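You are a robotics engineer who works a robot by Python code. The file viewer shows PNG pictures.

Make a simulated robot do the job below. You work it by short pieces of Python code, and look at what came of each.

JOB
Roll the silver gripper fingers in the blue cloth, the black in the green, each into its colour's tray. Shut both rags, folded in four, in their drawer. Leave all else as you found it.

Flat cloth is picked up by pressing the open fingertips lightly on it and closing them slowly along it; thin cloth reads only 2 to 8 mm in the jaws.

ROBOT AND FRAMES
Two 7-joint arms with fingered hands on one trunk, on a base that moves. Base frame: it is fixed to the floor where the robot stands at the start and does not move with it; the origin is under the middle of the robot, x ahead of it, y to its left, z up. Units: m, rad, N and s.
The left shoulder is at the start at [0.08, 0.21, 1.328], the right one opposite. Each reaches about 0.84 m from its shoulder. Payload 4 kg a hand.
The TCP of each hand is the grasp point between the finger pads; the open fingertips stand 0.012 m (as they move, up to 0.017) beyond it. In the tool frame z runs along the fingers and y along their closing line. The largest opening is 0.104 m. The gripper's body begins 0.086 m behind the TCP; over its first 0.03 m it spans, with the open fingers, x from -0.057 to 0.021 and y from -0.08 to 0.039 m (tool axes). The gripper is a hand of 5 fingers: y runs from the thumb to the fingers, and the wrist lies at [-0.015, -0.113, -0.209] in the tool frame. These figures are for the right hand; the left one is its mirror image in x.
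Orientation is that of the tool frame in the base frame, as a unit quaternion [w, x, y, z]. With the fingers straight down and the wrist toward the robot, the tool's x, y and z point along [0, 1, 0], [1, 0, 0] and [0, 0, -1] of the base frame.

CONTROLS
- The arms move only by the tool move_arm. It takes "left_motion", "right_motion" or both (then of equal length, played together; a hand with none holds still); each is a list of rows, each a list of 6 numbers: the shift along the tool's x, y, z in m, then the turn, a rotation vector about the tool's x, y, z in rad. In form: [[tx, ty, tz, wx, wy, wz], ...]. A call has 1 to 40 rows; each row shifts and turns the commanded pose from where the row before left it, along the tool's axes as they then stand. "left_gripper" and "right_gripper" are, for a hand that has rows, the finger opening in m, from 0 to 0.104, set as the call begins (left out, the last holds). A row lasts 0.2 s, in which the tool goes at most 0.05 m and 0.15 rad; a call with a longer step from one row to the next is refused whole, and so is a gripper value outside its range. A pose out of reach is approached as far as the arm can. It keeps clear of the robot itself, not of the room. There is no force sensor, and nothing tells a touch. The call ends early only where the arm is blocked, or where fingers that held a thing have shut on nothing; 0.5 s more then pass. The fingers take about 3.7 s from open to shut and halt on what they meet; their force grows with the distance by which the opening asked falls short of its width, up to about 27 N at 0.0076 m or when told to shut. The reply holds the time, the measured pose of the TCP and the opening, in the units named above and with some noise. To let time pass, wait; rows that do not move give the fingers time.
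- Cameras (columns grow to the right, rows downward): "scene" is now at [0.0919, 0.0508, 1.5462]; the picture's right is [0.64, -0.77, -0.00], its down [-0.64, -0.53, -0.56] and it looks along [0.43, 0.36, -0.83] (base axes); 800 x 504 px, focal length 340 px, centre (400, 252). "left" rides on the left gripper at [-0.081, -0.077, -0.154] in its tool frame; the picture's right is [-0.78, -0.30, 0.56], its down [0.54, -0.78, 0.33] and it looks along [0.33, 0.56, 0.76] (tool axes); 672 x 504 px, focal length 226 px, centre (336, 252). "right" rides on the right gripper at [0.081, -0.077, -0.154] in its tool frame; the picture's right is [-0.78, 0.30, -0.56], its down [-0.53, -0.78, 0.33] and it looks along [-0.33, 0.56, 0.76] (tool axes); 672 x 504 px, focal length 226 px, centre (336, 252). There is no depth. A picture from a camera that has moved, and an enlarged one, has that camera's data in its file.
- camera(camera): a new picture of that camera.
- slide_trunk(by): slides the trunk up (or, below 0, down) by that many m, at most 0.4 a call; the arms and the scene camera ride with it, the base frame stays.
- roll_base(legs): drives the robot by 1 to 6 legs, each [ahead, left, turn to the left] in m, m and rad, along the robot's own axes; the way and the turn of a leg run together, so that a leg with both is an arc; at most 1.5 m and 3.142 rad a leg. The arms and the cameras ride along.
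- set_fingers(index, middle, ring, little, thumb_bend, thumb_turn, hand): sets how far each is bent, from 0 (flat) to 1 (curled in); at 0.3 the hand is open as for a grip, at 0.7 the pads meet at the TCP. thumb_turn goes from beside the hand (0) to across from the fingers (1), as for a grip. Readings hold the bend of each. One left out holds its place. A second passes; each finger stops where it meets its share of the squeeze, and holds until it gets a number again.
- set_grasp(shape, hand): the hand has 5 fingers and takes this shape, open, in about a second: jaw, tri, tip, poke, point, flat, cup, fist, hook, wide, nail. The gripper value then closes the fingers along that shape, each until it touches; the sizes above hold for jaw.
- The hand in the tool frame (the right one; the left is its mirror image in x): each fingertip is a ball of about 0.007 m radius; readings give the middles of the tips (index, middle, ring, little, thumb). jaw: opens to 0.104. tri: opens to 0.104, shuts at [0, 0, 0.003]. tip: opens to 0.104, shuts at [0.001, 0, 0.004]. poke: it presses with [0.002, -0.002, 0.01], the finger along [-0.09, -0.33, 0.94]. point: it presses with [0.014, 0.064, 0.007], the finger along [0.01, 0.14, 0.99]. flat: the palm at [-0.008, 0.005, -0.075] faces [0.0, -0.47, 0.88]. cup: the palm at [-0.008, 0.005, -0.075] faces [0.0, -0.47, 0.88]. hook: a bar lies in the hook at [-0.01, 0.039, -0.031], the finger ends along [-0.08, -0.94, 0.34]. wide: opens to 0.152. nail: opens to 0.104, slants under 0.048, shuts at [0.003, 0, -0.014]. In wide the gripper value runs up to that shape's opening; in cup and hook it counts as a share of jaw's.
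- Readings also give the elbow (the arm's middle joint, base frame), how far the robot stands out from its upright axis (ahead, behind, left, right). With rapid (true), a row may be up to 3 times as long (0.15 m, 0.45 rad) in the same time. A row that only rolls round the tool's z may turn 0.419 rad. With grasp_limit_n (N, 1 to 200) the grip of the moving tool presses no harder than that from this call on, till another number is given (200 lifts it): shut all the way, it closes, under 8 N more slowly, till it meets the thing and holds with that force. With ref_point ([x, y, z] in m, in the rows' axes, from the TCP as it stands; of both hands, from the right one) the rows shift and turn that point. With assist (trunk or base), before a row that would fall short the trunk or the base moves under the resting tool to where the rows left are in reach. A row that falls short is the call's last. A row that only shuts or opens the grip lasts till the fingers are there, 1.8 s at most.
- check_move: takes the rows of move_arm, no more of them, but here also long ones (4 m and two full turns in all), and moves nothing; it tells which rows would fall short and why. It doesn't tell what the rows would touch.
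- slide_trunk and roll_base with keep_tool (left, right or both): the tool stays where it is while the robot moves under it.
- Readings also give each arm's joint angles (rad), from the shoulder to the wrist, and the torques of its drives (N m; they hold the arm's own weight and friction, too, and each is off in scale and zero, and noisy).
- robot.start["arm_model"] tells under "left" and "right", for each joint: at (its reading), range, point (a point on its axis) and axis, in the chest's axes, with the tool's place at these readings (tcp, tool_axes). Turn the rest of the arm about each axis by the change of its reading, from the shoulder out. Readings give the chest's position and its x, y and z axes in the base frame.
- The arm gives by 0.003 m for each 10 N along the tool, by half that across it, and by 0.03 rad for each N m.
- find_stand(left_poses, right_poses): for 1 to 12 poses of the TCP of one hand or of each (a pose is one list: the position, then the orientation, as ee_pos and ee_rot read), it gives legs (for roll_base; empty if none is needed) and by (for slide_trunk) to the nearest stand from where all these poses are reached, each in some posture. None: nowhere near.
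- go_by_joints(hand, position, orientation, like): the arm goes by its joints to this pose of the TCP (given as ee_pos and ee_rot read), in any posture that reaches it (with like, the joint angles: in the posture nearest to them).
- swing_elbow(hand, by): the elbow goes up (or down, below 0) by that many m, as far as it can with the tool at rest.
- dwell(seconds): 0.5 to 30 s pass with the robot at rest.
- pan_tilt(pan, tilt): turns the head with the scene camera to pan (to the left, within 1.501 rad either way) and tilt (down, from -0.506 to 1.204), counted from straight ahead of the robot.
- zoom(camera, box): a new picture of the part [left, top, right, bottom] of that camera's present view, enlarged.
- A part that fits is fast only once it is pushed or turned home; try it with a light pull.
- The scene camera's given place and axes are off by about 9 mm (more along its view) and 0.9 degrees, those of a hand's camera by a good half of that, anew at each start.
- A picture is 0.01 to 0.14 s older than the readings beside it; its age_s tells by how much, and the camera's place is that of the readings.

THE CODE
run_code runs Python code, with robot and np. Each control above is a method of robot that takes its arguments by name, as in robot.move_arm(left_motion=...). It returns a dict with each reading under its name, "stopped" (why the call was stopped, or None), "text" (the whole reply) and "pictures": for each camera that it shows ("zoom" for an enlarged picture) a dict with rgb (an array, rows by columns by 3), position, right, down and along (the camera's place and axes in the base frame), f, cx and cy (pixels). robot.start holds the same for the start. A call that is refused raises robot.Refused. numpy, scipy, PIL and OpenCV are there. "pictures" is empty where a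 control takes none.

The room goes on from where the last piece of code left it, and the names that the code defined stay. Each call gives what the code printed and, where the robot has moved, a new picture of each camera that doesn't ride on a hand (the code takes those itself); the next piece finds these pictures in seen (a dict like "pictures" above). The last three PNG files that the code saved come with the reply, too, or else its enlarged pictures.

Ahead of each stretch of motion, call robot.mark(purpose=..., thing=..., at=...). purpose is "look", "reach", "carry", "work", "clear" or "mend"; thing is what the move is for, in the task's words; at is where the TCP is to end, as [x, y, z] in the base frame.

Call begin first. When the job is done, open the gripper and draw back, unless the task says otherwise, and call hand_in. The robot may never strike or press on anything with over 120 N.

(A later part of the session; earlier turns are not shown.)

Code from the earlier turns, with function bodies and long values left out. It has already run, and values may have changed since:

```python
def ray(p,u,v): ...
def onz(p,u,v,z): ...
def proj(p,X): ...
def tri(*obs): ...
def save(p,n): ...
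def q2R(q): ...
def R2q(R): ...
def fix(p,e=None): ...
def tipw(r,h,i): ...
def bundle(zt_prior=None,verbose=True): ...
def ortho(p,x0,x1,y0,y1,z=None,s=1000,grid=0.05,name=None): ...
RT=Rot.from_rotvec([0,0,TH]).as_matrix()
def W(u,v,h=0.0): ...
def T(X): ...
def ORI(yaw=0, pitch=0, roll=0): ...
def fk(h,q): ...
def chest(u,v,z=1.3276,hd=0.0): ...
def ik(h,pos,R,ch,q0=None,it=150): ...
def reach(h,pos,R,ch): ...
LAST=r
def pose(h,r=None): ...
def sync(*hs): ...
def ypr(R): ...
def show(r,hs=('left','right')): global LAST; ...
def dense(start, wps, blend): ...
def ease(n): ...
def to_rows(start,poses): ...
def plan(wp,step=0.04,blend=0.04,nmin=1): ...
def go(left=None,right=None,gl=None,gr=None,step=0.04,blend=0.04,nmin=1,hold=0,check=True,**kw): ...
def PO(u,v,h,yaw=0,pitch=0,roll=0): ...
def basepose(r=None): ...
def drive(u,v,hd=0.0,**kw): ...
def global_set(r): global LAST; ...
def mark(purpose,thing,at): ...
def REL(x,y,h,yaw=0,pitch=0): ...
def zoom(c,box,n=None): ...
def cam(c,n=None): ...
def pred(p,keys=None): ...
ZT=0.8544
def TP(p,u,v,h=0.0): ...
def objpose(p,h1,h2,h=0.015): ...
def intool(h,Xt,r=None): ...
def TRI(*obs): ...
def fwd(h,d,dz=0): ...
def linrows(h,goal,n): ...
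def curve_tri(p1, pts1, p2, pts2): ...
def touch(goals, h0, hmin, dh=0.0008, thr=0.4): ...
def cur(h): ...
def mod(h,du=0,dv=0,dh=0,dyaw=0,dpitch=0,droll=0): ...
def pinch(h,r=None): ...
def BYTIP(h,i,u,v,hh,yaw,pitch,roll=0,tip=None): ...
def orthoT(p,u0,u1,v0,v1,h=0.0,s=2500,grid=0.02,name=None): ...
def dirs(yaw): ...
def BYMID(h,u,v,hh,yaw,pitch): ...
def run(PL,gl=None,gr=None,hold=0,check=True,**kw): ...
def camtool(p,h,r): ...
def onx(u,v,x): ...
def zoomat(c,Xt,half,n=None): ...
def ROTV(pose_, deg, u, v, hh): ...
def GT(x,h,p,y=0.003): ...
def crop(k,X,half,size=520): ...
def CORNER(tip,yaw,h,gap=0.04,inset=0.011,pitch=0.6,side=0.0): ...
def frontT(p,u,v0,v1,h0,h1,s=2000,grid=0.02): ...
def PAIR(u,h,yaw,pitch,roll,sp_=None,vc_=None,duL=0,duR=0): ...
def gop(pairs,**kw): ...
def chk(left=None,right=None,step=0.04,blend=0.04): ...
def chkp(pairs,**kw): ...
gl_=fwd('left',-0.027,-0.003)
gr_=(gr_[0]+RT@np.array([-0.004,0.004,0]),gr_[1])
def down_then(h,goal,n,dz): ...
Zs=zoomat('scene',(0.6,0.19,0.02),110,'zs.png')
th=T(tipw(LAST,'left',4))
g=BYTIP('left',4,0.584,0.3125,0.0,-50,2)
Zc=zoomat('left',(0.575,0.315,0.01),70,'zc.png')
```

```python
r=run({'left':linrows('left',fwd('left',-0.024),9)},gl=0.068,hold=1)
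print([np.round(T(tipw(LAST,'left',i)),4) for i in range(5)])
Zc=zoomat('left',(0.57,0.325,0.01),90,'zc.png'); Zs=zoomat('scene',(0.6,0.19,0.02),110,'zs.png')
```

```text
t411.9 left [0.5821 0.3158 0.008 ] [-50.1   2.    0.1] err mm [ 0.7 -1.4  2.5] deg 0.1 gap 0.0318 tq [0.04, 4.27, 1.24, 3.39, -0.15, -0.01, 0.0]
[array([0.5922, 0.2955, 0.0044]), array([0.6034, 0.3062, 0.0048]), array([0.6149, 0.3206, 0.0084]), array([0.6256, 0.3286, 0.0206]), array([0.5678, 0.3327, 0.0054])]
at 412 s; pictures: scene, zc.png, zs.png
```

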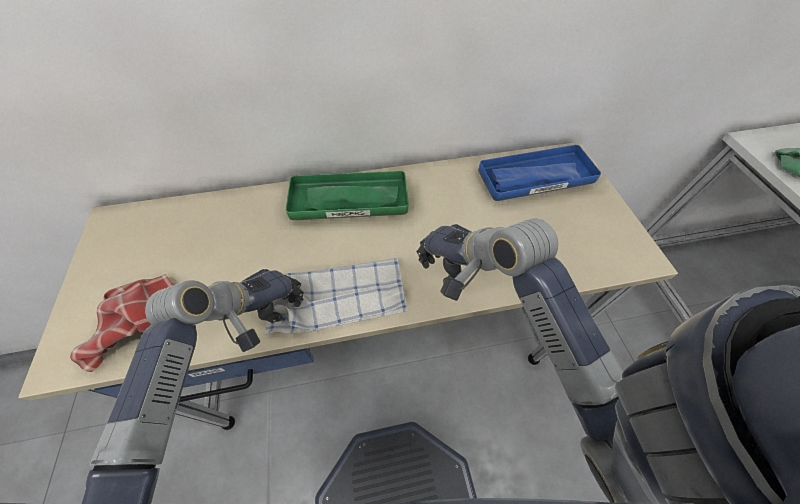

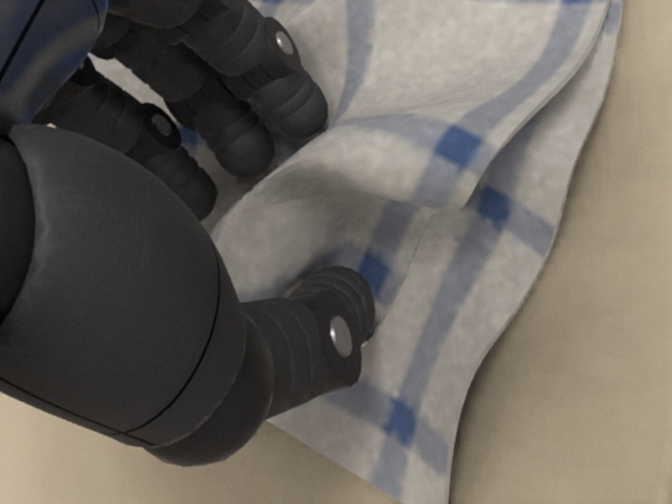

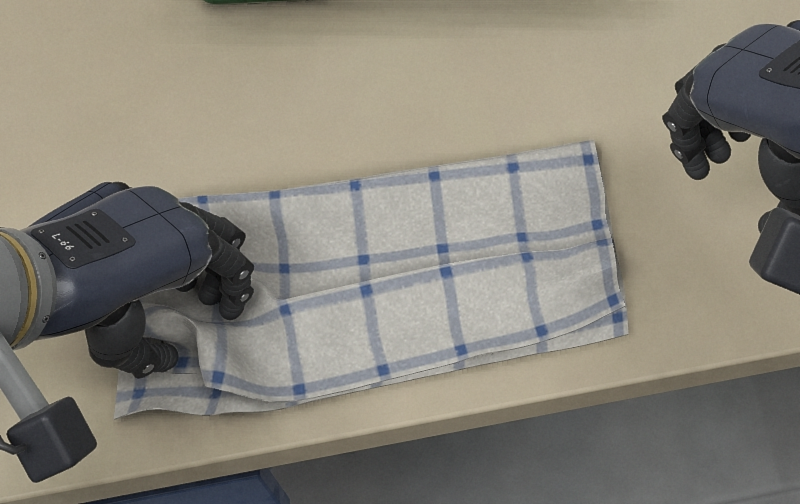

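```python
g=fwd('left',-0.012,0.0022)
r=run({'left':down_then('left',g,6,0)},gl=0.068,hold=1)
print([np.round(T(tipw(LAST,'left',i)),4) for i in range(5)])
Zc=zoomat('left',(0.565,0.335,0.01),90,'zc.png'); Zs=zoomat('scene',(0.6,0.21,0.02),110,'zs.png')
```

```text
t413.8 left [0.5736 0.3262 0.0089] [-50.2   1.8   0.1] err mm [-0.1 -0.2  1.2] deg 0.3 gap 0.0189 tq [-0.57, 3.58, 1.8, 4.57, 0.52, 0.54, 0.01]
[array([0.5786, 0.3101, 0.0053]), array([0.5906, 0.3223, 0.0054]), array([0.6006, 0.3364, 0.0077]), array([0.6132, 0.344 , 0.0213]), array([0.561 , 0.3421, 0.0054])]
at 414 s; pictures: scene, zc.png, zs.png
```

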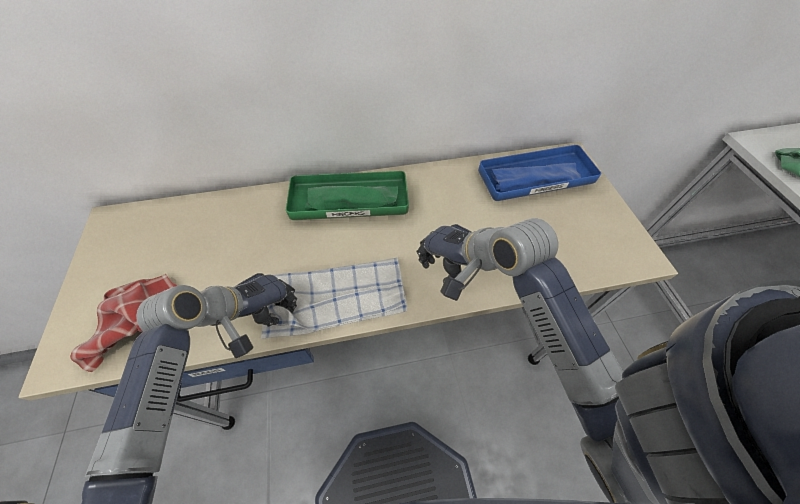

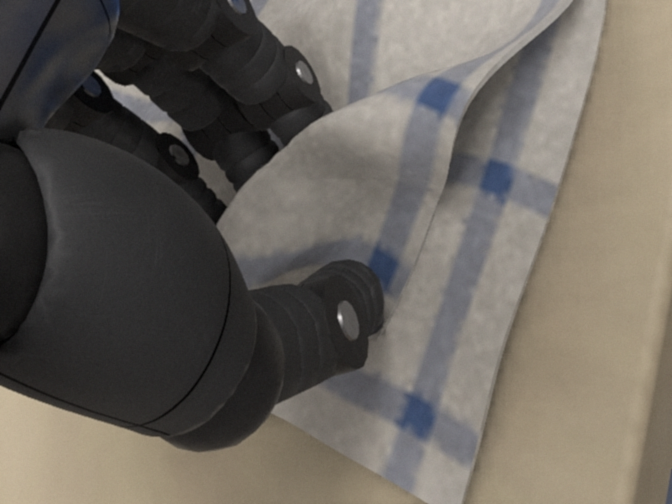

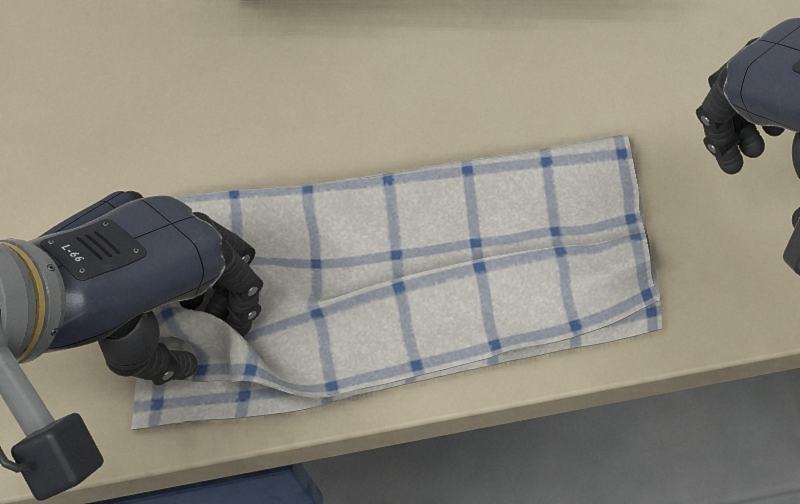

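```python
mark('clear','white rag',mod('left',dh=0.06)[0])
r=go(left=[mod('left',dh=0.012),mod('left',dh=0.06,du=-0.003,dv=0.005)],gl=0.04,step=0.012,blend=0.01)
Zc=zoomat('left',(0.575,0.32,0.01),100,'zc.png'); Zs=zoomat('scene',(0.6,0.21,0.02),110,'zs.png'); Zb=zoomat('right',(0.6,0.22,0.01),130,'zb.png')
```

```text
t415.5 left [0.5708 0.331  0.0683] [-50.1   1.9   0.1] err mm [ 0.2 -0.4  0.6] deg 0.1 gap 0.0392 tq [-0.11, 4.32, 2.04, 5.05, 0.62, 0.58, 0.06]
at 416 s; pictures: scene, zc.png, zs.png, zb.png
```

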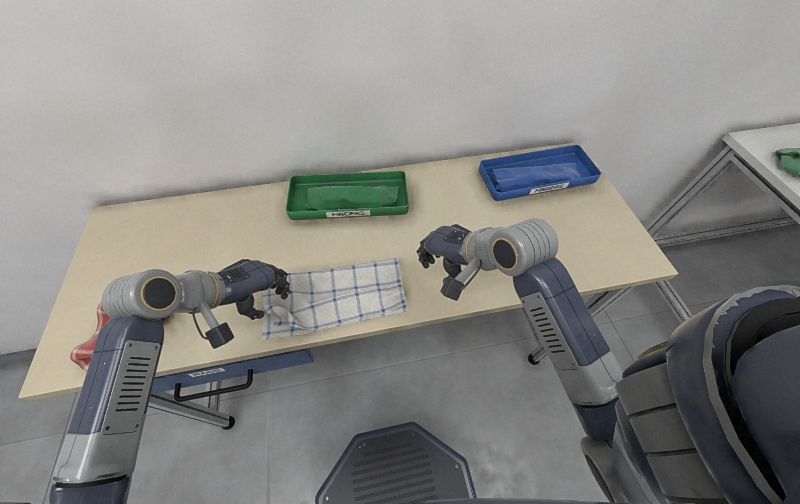

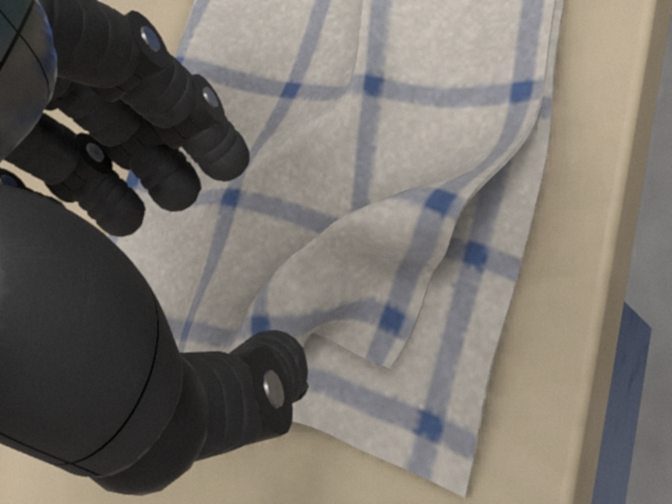

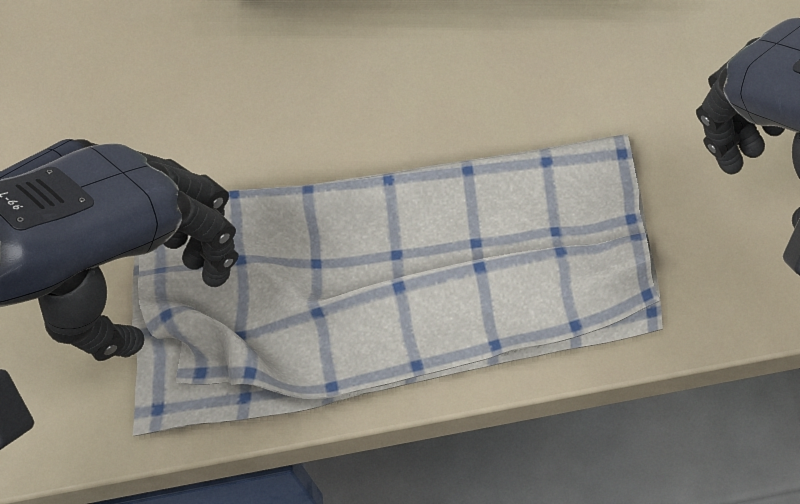

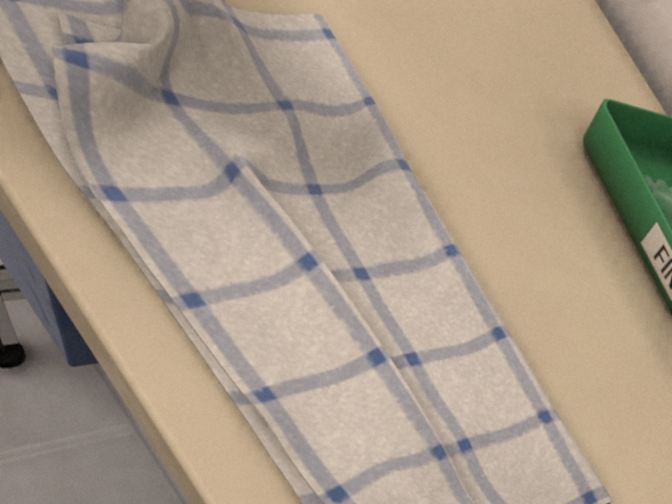

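```python
mark('reach','red rag',W(0.55,0.85,0.14))
r=go(left=[PO(0.54,0.40,0.14,-30,2)],step=0.04)
r=drive(0.16,0.60)
Zs=zoomat('scene',(0.63,0.67,0.02),75,'zs.png'); Za=zoomat('left',(0.63,0.67,0.02),130,'za.png'); Zb=zoomat('right',(0.63,0.67,0.02),130,'zb.png')
```

```text
t416.8 left [0.5402 0.3999 0.1399] [-30.1   1.9  -0.2] err mm [ 0.2 -0.1 -0.1] deg 0.2 gap 0.0392 tq [-0.63, 3.66, 2.01, 4.44, 0.37, 0.71, 0.07]
t420.0 left [0.5616 0.8422 0.1399] [-30.2   1.8  -0.2] err mm [0. 0. 0.] deg 0.0 gap 0.0392 tq [0.04, 3.25, 1.57, 4.79, 0.48, 0.73, 0.0]
t420.0 right [0.5824 0.4417 0.0998] [29.9  1.9  0.1] err mm [0. 0. 0.] deg 0.0 gap 0.0388 tq [-0.05, 2.23, 1.28, 5.85, 0.21, 0.83, -0.05]
base [0.163  0.5983 0.003 ] chest [0.1632 0.6009 0.4734]
at 420 s; pictures: scene, zs.png, za.png, zb.png
```

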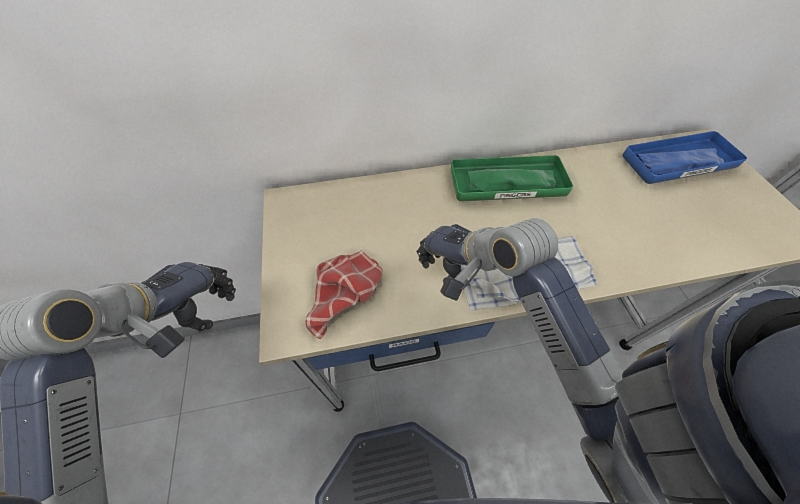

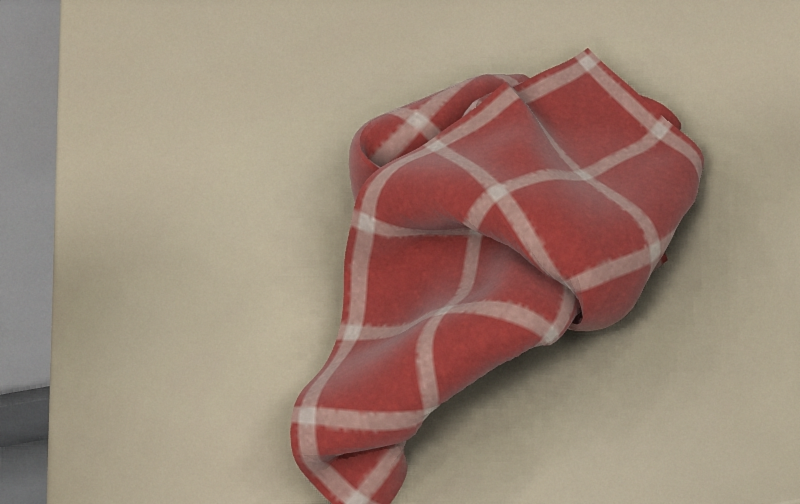

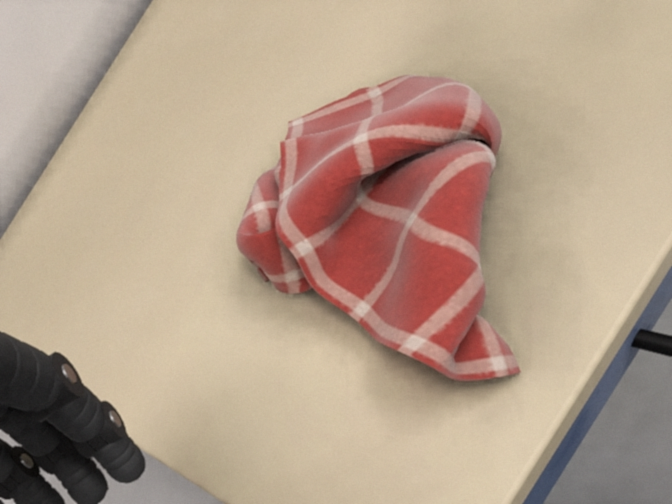

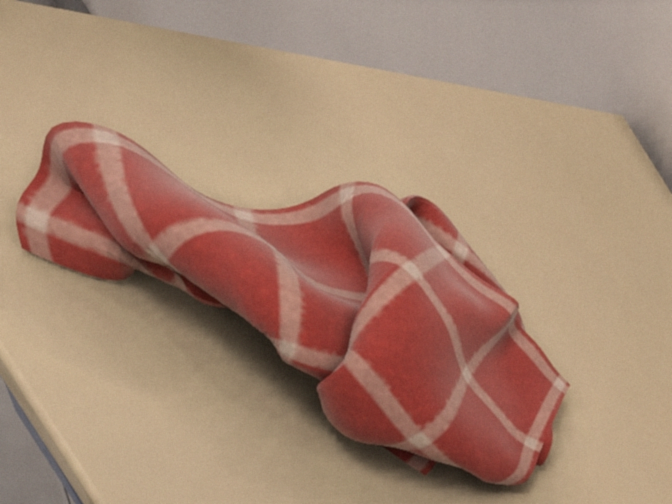

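```python
Q_=TRI((Zs,588,49),(Za,289,122),(Zb,569,385)); print('Q',Q_)
print('Qx',TRI((Zs,587,62),(Za,296,126),(Zb,560,383)))
print('q01',TRI((Zs,660,129),(Za,374,92),(Zb,535,447)))
print('q11',TRI((Zs,585,175),(Zb,467,375)))
print('q10',TRI((Zs,512,94),(Za,288,146),(Zb,513,305)))
print('q20',TRI((Zs,436,146),(Za,286,205),(Zb,442,254)))
print('q30',TRI((Zs,365,221),(Za,301,249),(Zb,347,192)))
print('q40',TRI((Zs,352,331),(Za,362,309),(Zb,243,216)))
print('q50',TRI((Zs,308,415),(Za,412,344),(Zb,100,136)))
print('Px',TRI((Zs,353,497),(Za,499,364),(Zb,36,217)))
print('P tip',TRI((Za,521,372),(Zb,17,212)))
print('hidden corner',TRI((Zs,667,262),(Zb,428,474)))
Zq=zoomat('scene',Q_[0],34,'zq.png'); Zp=zoomat('scene',(0.55,0.72,0.01),34,'zp.png'); Zq2=zoomat('right',Q_[0],56,'zq2.png')
```

```text
Q (array([0.7208, 0.5827, 0.0142]), [[-0.2, -0.7], [-0.4, -0.5], [-1.2, 0.5]])
Qx (array([0.7143, 0.5846, 0.0141]), [[-1.6, -1.0], [-0.8, -1.5], [-2.0, 1.7]])
q01 (array([0.6753, 0.5564, 0.0118]), [[2.4, -2.0], [-0.6, 0.3], [-2.5, -0.8]])
q11 (array([0.6469, 0.5923, 0.0316]), [[0.2, -1.3], [-1.2, 0.2]])
q10 (array([0.6883, 0.6184, 0.0392]), [[-3.1, -2.4], [-0.6, -2.5], [-3.4, 3.2]])
q20 (array([0.6702, 0.6532, 0.0347]), [[-4.1, 0.8], [-1.9, -3.4], [-2.3, 4.0]])
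q30 (array([0.637 , 0.6825, 0.0415]), [[-1.6, -1.1], [0.4, -0.6], [-0.6, 1.2]])
q40 (array([0.6018, 0.6945, 0.0159]), [[-0.4, 0.2], [-0.3, -0.3], [-0.2, 0.3]])
q50 (array([0.5609, 0.7111, 0.0337]), [[-2.6, 0.4], [2.1, -0.5], [3.1, 1.4]])
Px (array([0.5333, 0.6991, 0.0104]), [[0.9, 2.5], [-2.6, -0.9], [-0.9, -0.7]])
P tip (array([0.5258, 0.6996, 0.0109]), [[-7.4, -2.9], [-10.5, 1.6]])
hidden corner (array([0.6177, 0.5642, 0.0007]), [[-0.0, -4.1], [-3.5, 1.1]])
at 420 s; pictures: zq.png, zp.png, zq2.png
```

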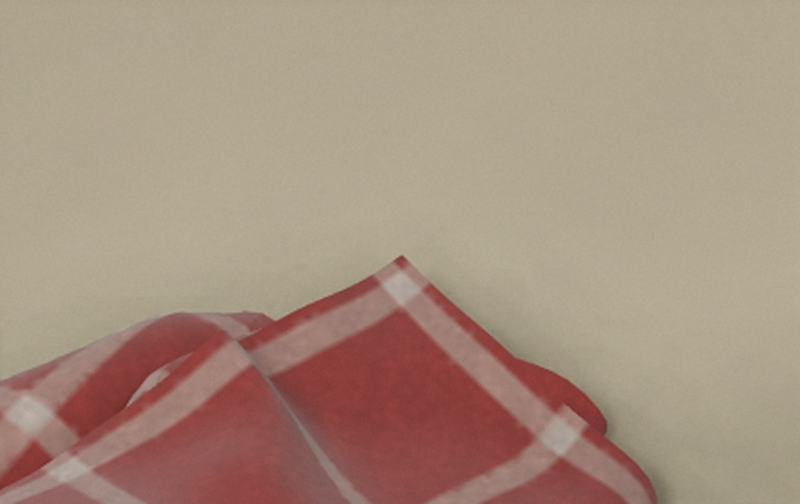

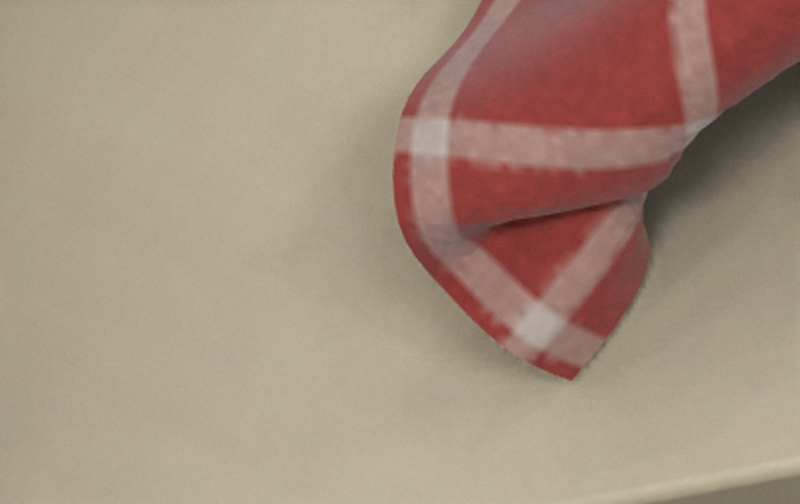

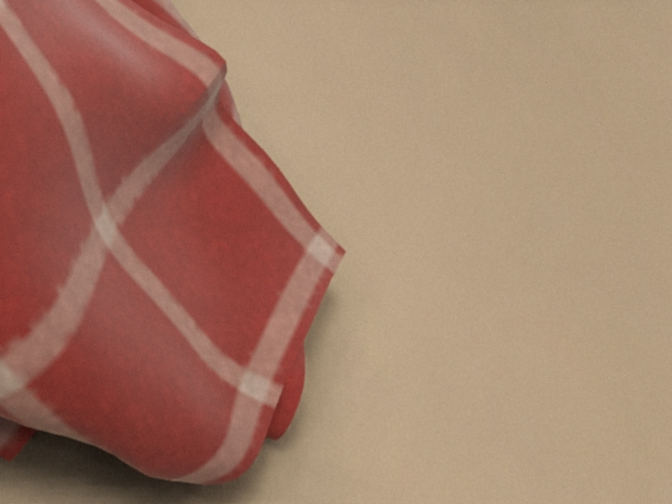

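```python
Zp2=zoomat('left',(0.54,0.70,0.01),56,'zp2.png'); Zp3=zoomat('right',(0.54,0.70,0.01),56,'zp3.png')
print('P tip',TRI((Zp,573,380),(Za,521,372)),TRI((Zp,573,380),(Zb,22,247)))
print('Px',TRI((Zp,540,325),(Za,499,364),(Zb,36,217)))
print('P edge at line',TRI((Zp,512,355),(Za,497,378)))
print('under Q',TRI((Zq,605,432),(Zq2,275,438)),TP(Zq,512,355,0.005),TP(Zq,605,432,0.005),TP(Zq,270,318,0.01),TP(Zq2,303,340,0.005),TP(Zq2,243,122,0.01))
orthoT(Zs,0.52,0.76,0.52,0.76,h=0.012,s=3400,grid=0.02,name='o.png')
```

```text
P tip (array([ 0.5257,  0.6949, -0.0013]), [[-0.3, 0.7], [-0.2, -0.1]]) (array([0.5259, 0.6948, 0.0004]), [[-1.5, -3.7], [-1.6, 0.9]])
Px (array([0.5328, 0.6986, 0.0099]), [[-3.3, -0.9], [-0.8, -1.0], [-1.7, 1.5]])
P edge at line (array([0.5305, 0.7039, 0.0053]), [[0.1, -3.5], [1.2, 0.9]])
under Q (array([0.6788, 0.5483, 0.0034]), [[1.0, -3.2], [-3.0, 0.0]]) [0.6988 0.5642 0.005 ] [0.6772 0.5487 0.005 ] [0.7137 0.611  0.01  ] [0.7027 0.5679 0.005 ] [0.7207 0.6242 0.01  ]
at 420 s; pictures: zp2.png, zp3.png, o.png
```

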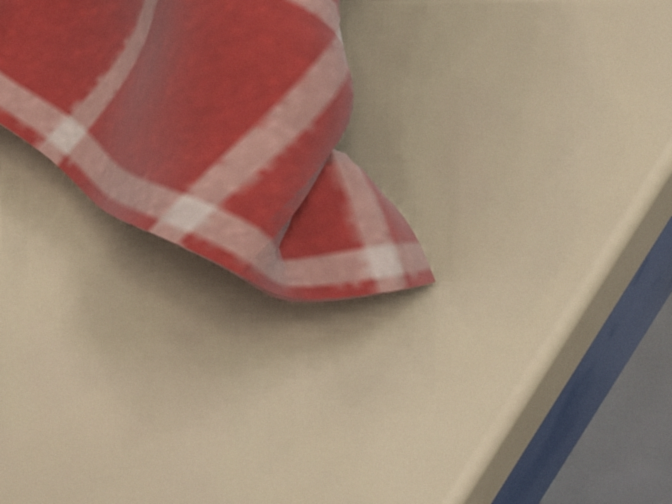

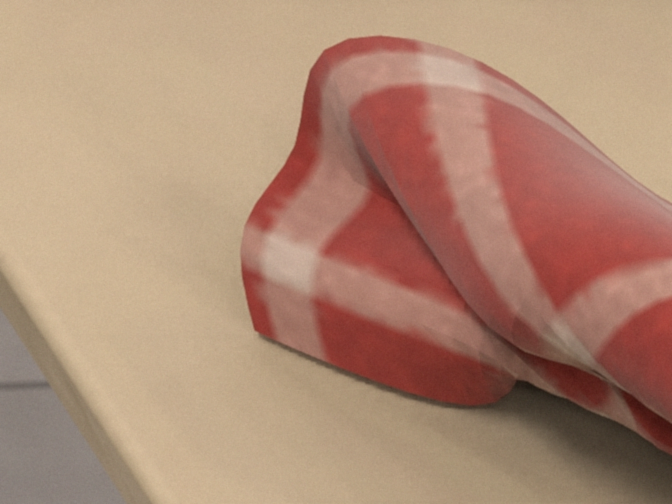

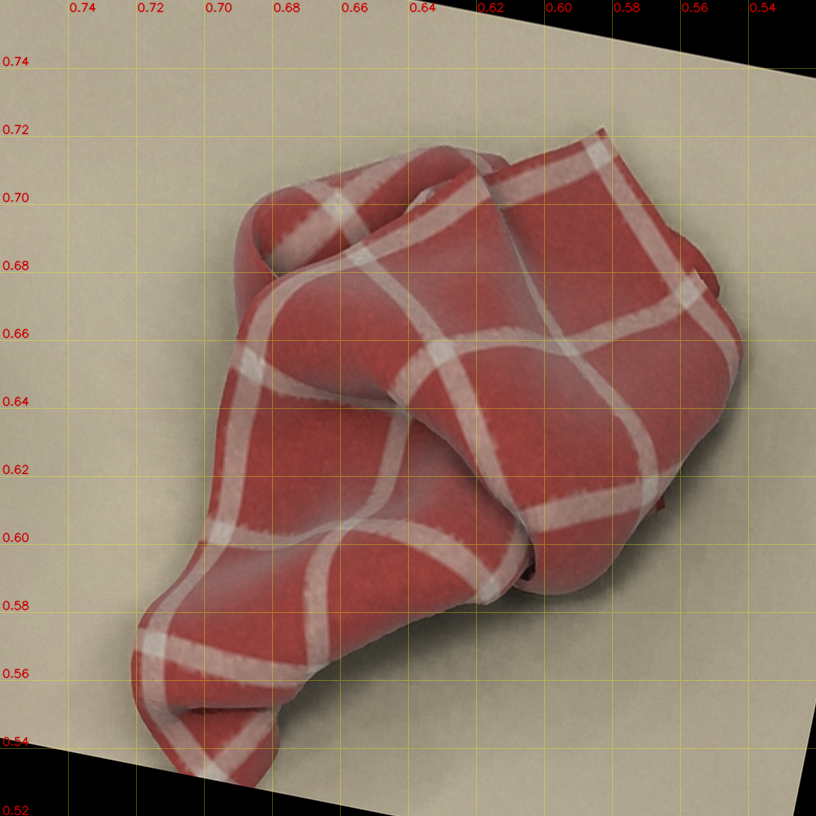

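```python
Qt=np.array([0.721,0.583]); qy=-10; qf,ql=dirs(qy)
def SCOOP(d,hh,gap=None,pitch=-40,side=0.0):
    if gap is None:
        t=np.array(LAST['right_fingertips']); m=(t[0]+t[1])/2; m[0]=-0.001
    else: m=np.array([-0.001,gap/2+0.007,0.004])
    c=Qt+qf*d+ql*side; R=ORI(qy,pitch); return (W(c[0],c[1],hh)-R@m,R)
print(reach('right',*SCOOP(0.015,0.006,0.024),chest(0.163,0.598)))
mark('reach','red rag',SCOOP(-0.008,0.006,0.024)[0])
path=[PO(0.68,0.55,0.11,0,-25),SCOOP(0.018,0.05,0.024),SCOOP(0.018,0.018,0.024)]
print(chk(right=path))
r=go(right=path,gr=0.024,step=0.035,blend=0.025)
print([np.round(T(tipw(LAST,'right',i)),4) for i in range(5)])
Zb=zoomat('right',(0.715,0.585,0.014),80,'zb.png'); Za=zoomat('left',(0.715,0.585,0.014),56,'za.png'); Zs=zoomat('scene',(0.70,0.585,0.014),50,'zs.png')
```

```text
right err 0.000 q [-0.32  1.13 -0.02  0.14  0.04 -1.31  0.49] elbow [0.49 0.47 0.33]
(True, 11, '')
t423.0 right [0.7275 0.5835 0.0326] [ -9.9 -40.   -0. ] err mm [ 0.4  0.6 -0.7] deg 0.1 gap 0.0238 tq [-0.15, 16.85, 0.31, 4.38, -0.11, -0.07, -0.04]
[array([0.7402, 0.5876, 0.0173]), array([0.7363, 0.571 , 0.0181]), array([0.7371, 0.5534, 0.02  ]), array([0.7446, 0.537 , 0.0273]), array([0.7103, 0.5861, 0.0434])]
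at 423 s; pictures: scene, zb.png, za.png, zs.png
```

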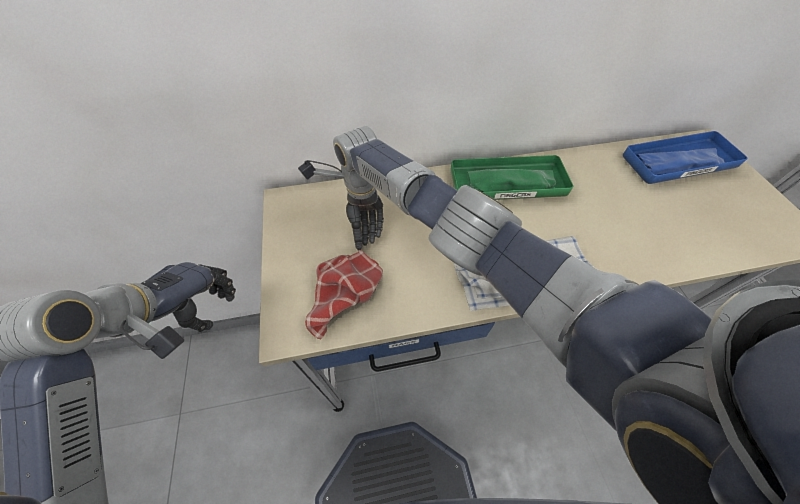

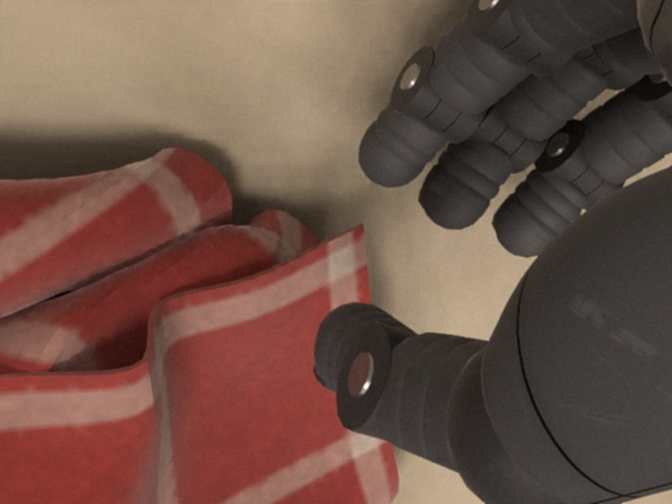

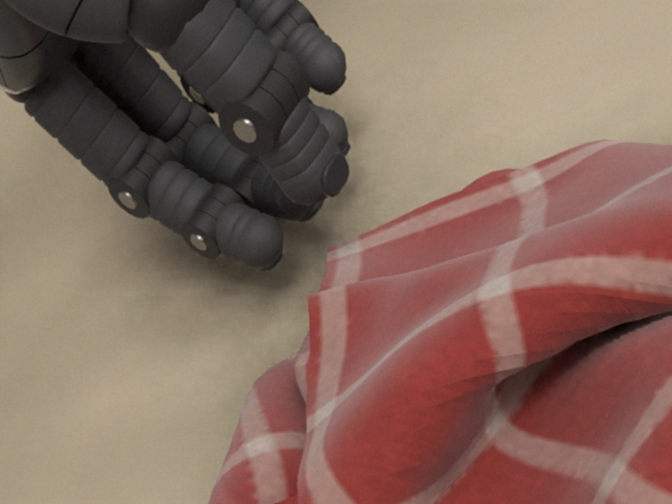

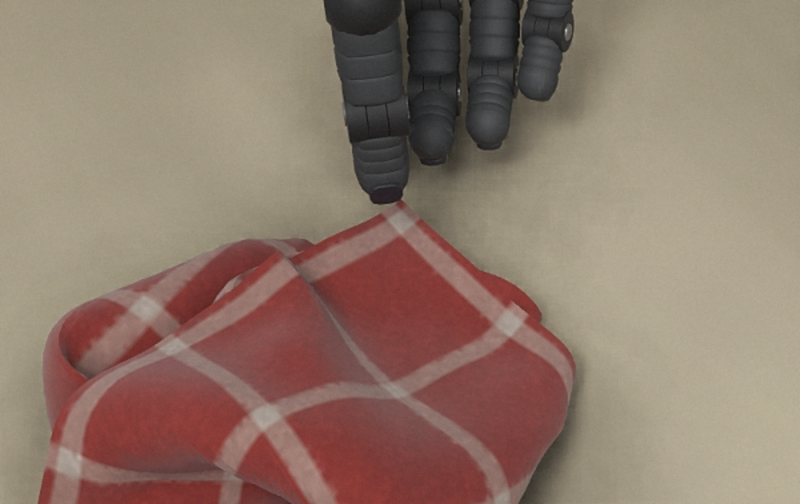

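```python
qq=TRI((Zb,362,224),(Za,328,250),(Zs,400,201)); print(qq); print('lower',TP(Zb,318,243,0.004),TP(Zb,275,209,0.006))
Qt=qq[0][:2].copy()
r=go(right=[SCOOP(0.014,0.0062,side=-0.003),SCOOP(-0.008,0.0062,side=-0.003)],step=0.006,blend=0.003)
print([np.round(T(tipw(LAST,'right',i)),4) for i in range(5)])
Zb=zoomat('right',(0.712,0.585,0.014),70,'zb.png'); Za=zoomat('left',(0.715,0.585,0.014),56,'za.png'); Zs=zoomat('scene',(0.70,0.585,0.014),40,'zs.png')
```

```text
(array([0.722 , 0.5826, 0.0125]), [[-1.7, 1.3], [-1.0, 1.5], [2.0, -1.4]])
lower [0.7121 0.5862 0.004 ] [0.7166 0.5993 0.006 ]
t425.6 right [0.703  0.5829 0.0209] [ -9.9 -40.   -0. ] err mm [ 0.3 -1.1 -0.2] deg 0.1 gap 0.0238 tq [-0.19, 15.15, 1.16, 4.76, -0.04, -0.05, -0.09]
[array([0.7157, 0.5869, 0.0056]), array([0.7117, 0.5704, 0.0064]), array([0.7125, 0.5528, 0.0083]), array([0.72  , 0.5364, 0.0156]), array([0.6857, 0.5855, 0.0317])]
at 426 s; pictures: scene, zb.png, za.png, zs.png
```

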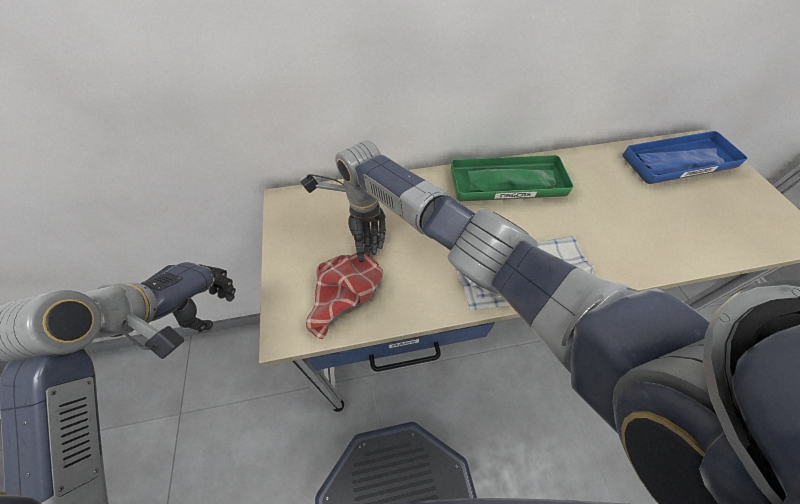

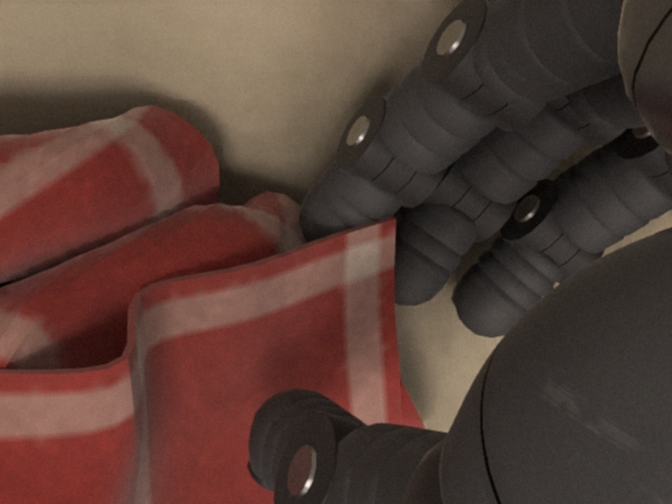

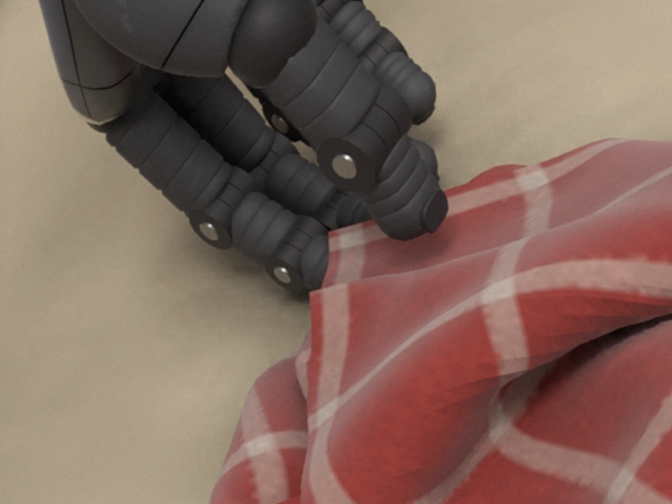

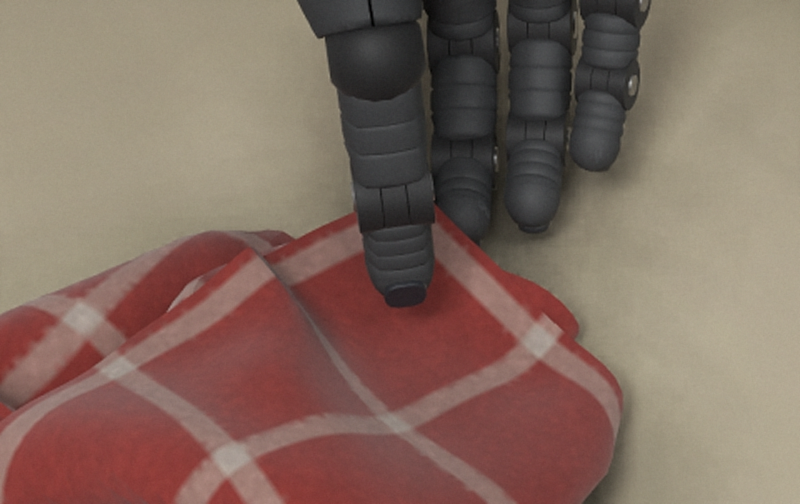

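```python
g=mod('right',dh=0.006,dv=-0.003,du=0.002)
rows=linrows('right',g,2)
r=run({'right':rows},gr=0.0,hold=6,grasp_limit_n=16)
print(pinch('right'),LAST['right_bend'],[np.round(T(tipw(LAST,'right',i)),4) for i in range(5)])
Zb=zoomat('right',(0.705,0.585,0.02),70,'zb.png'); Za=zoomat('left',(0.705,0.585,0.02),56,'za.png'); Zs=zoomat('scene',(0.70,0.585,0.014),40,'zs.png')
```

```text
t427.4 right [0.7046 0.58   0.0272] [ -9.9 -40.   -0. ] err mm [-0.  -1.   0.1] deg 0.1 gap 0.0 tq [-0.48, 15.51, 1.39, 4.59, 0.03, -0.03, -0.07]
[0.0106 0.0147] [0.7, 0.71, 0.72, 0.72, 0.7, 1.0] [array([0.7052, 0.5853, 0.0235]), array([0.7014, 0.5693, 0.0219]), array([0.6993, 0.5523, 0.0282]), array([0.7064, 0.5359, 0.0345]), array([0.6969, 0.5814, 0.0289])]
at 428 s; pictures: scene, zb.png, za.png, zs.png
```

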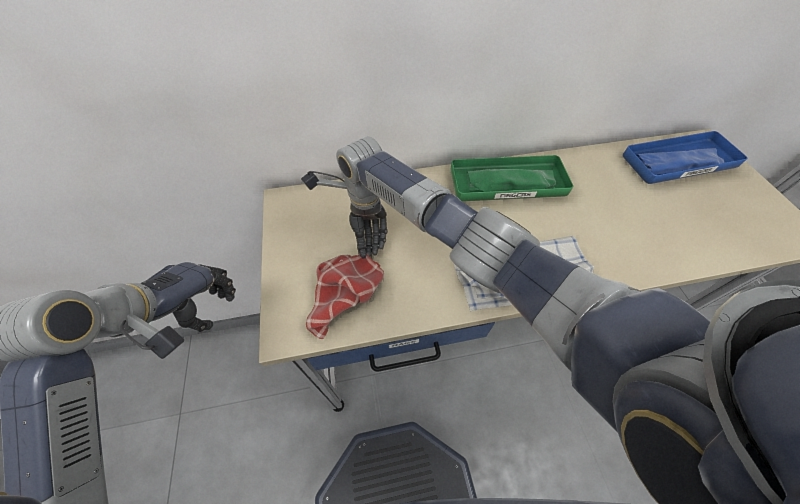

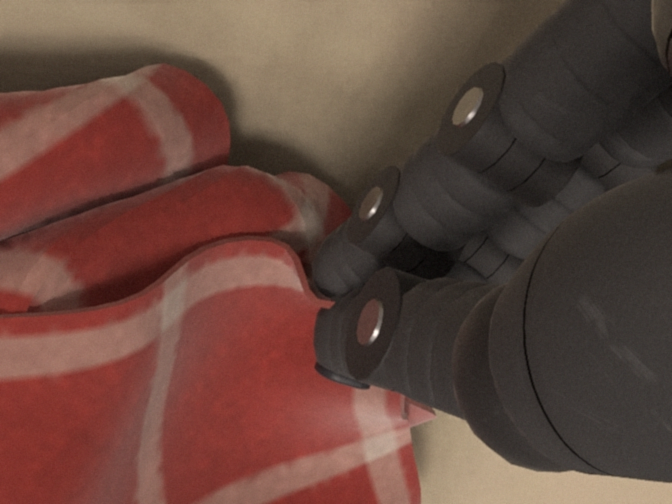

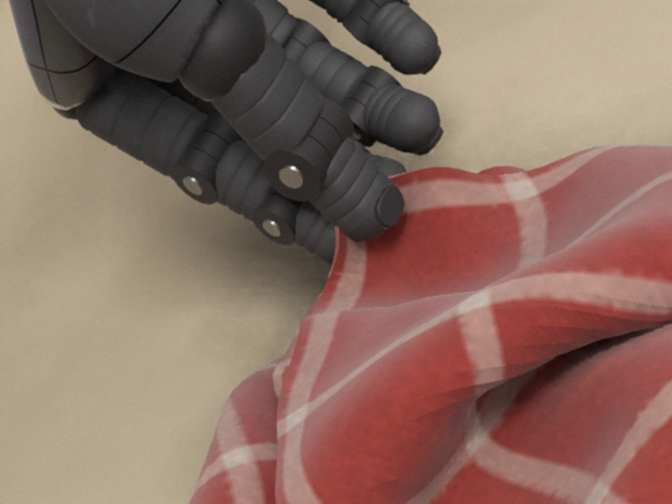

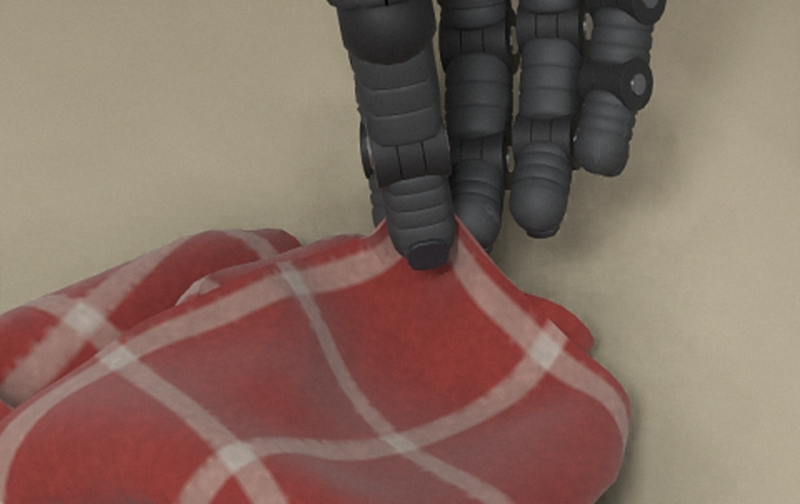

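```python
mark('carry','red rag',W(0.63,0.55,0.40))
path=[PO(0.69,0.585,0.10,-8,-25),PO(0.65,0.57,0.25,0,0,15),PO(0.63,0.55,0.40,5,18,32)]
print(chk(right=path,step=0.03))
r=go(right=path,step=0.03,blend=0.05)
print(pinch('right'),LAST['right_bend'],LAST['right_joint angles'])
Za=cam('left','za.png'); Zb=cam('right','zb.png')
```

```text
(True, 15, '')
t431.1 right [0.6294 0.5478 0.4002] [ 5.1 17.8 32. ] err mm [-0.6 -2.2  0.2] deg 0.2 gap 0.0 tq [-1.0, 10.19, 2.59, 1.62, -0.51, 1.06, -0.03]
[0.0109 0.0145] [0.7, 0.71, 0.72, 0.72, 0.7, 1.0] [0.438, 0.887, -0.686, 2.21, 0.572, -1.684, 1.042]
at 432 s; pictures: scene, za.png, zb.png
```

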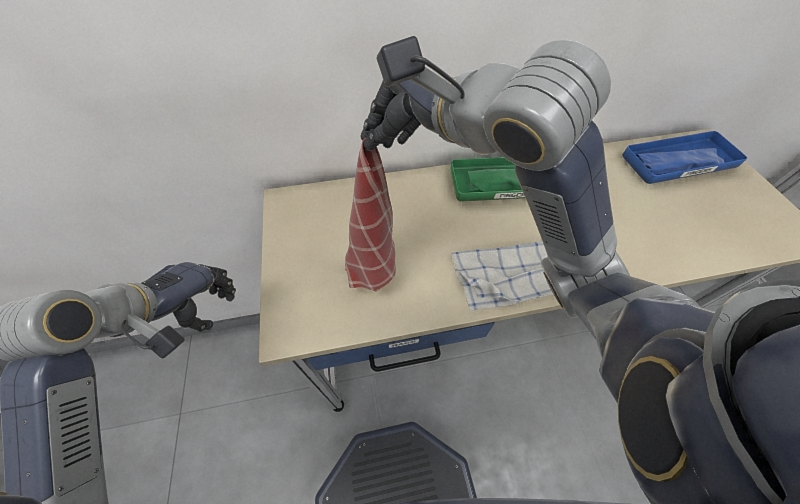

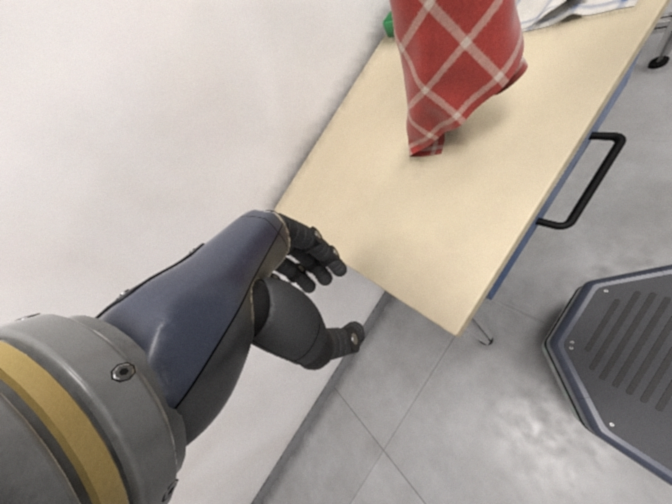

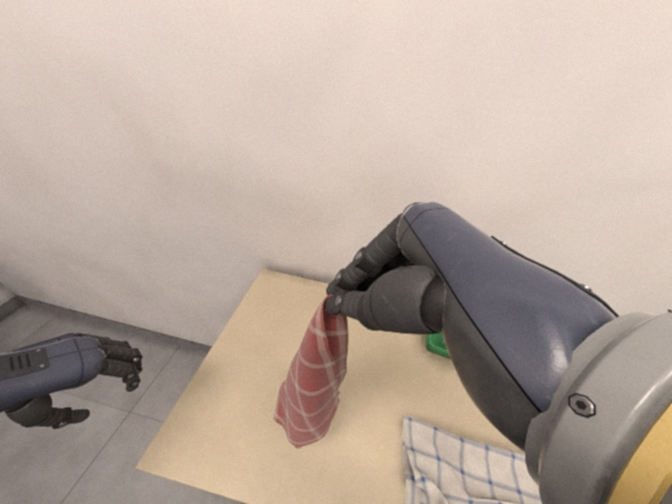

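```python
Zs=zoom('scene',[240,130,510,300],'zs.png'); Za=zoom('left',[340,0,580,180],'za.png'); Zb=zoom('right',[190,280,430,460],'zb.png')
```

```text
at 434 s; pictures: zs.png, za.png, zb.png
```

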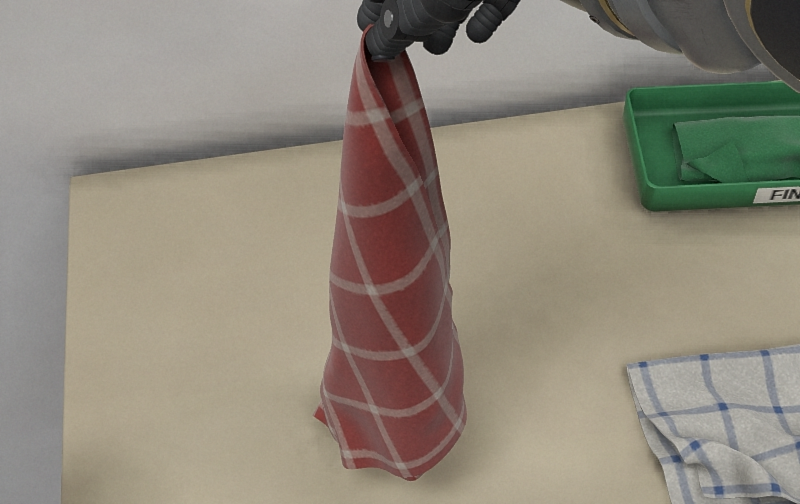

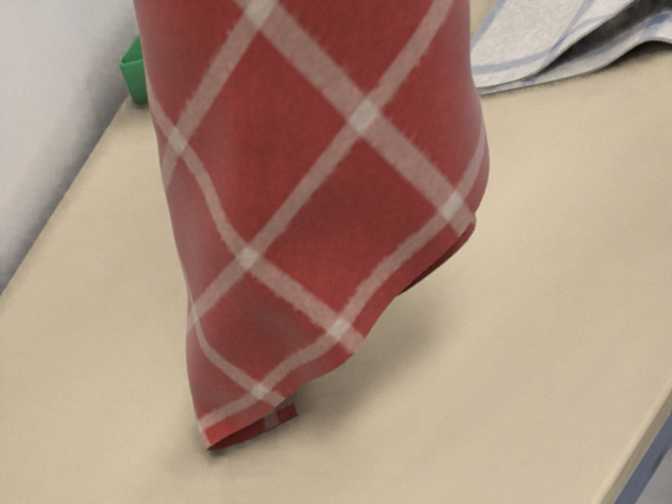

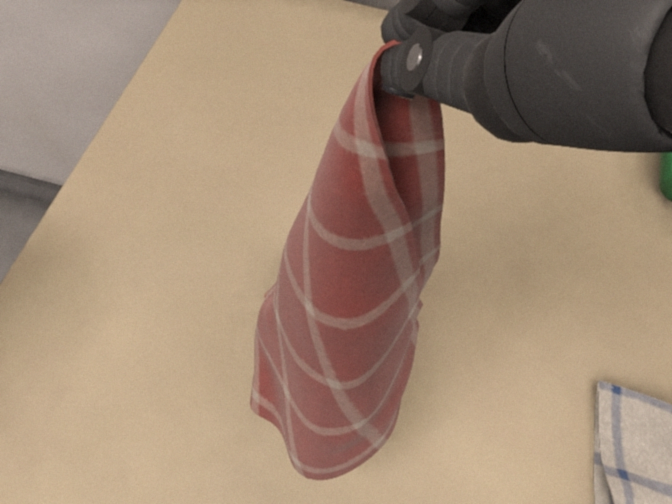

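```python
Zs=zoom('scene',[300,135,440,223],'zs.png'); Zb=zoom('right',[270,285,390,375],'zb.png'); Zs2=zoom('scene',[310,205,450,293],'zs2.png')
print([np.round(T(tipw(LAST,'right',i)),4) for i in range(5)], T(LAST['right_elbow']) if 'right_elbow' in LAST else [k for k in LAST])
```

```text
[array([0.6317, 0.5538, 0.3999]), array([0.6341, 0.5396, 0.3904]), array([0.6305, 0.5238, 0.3854]), array([0.6321, 0.505 , 0.3874]), array([0.6236, 0.5485, 0.3948])] [0.4379 0.2848 0.2716]
at 434 s; pictures: zs.png, zb.png, zs2.png
```

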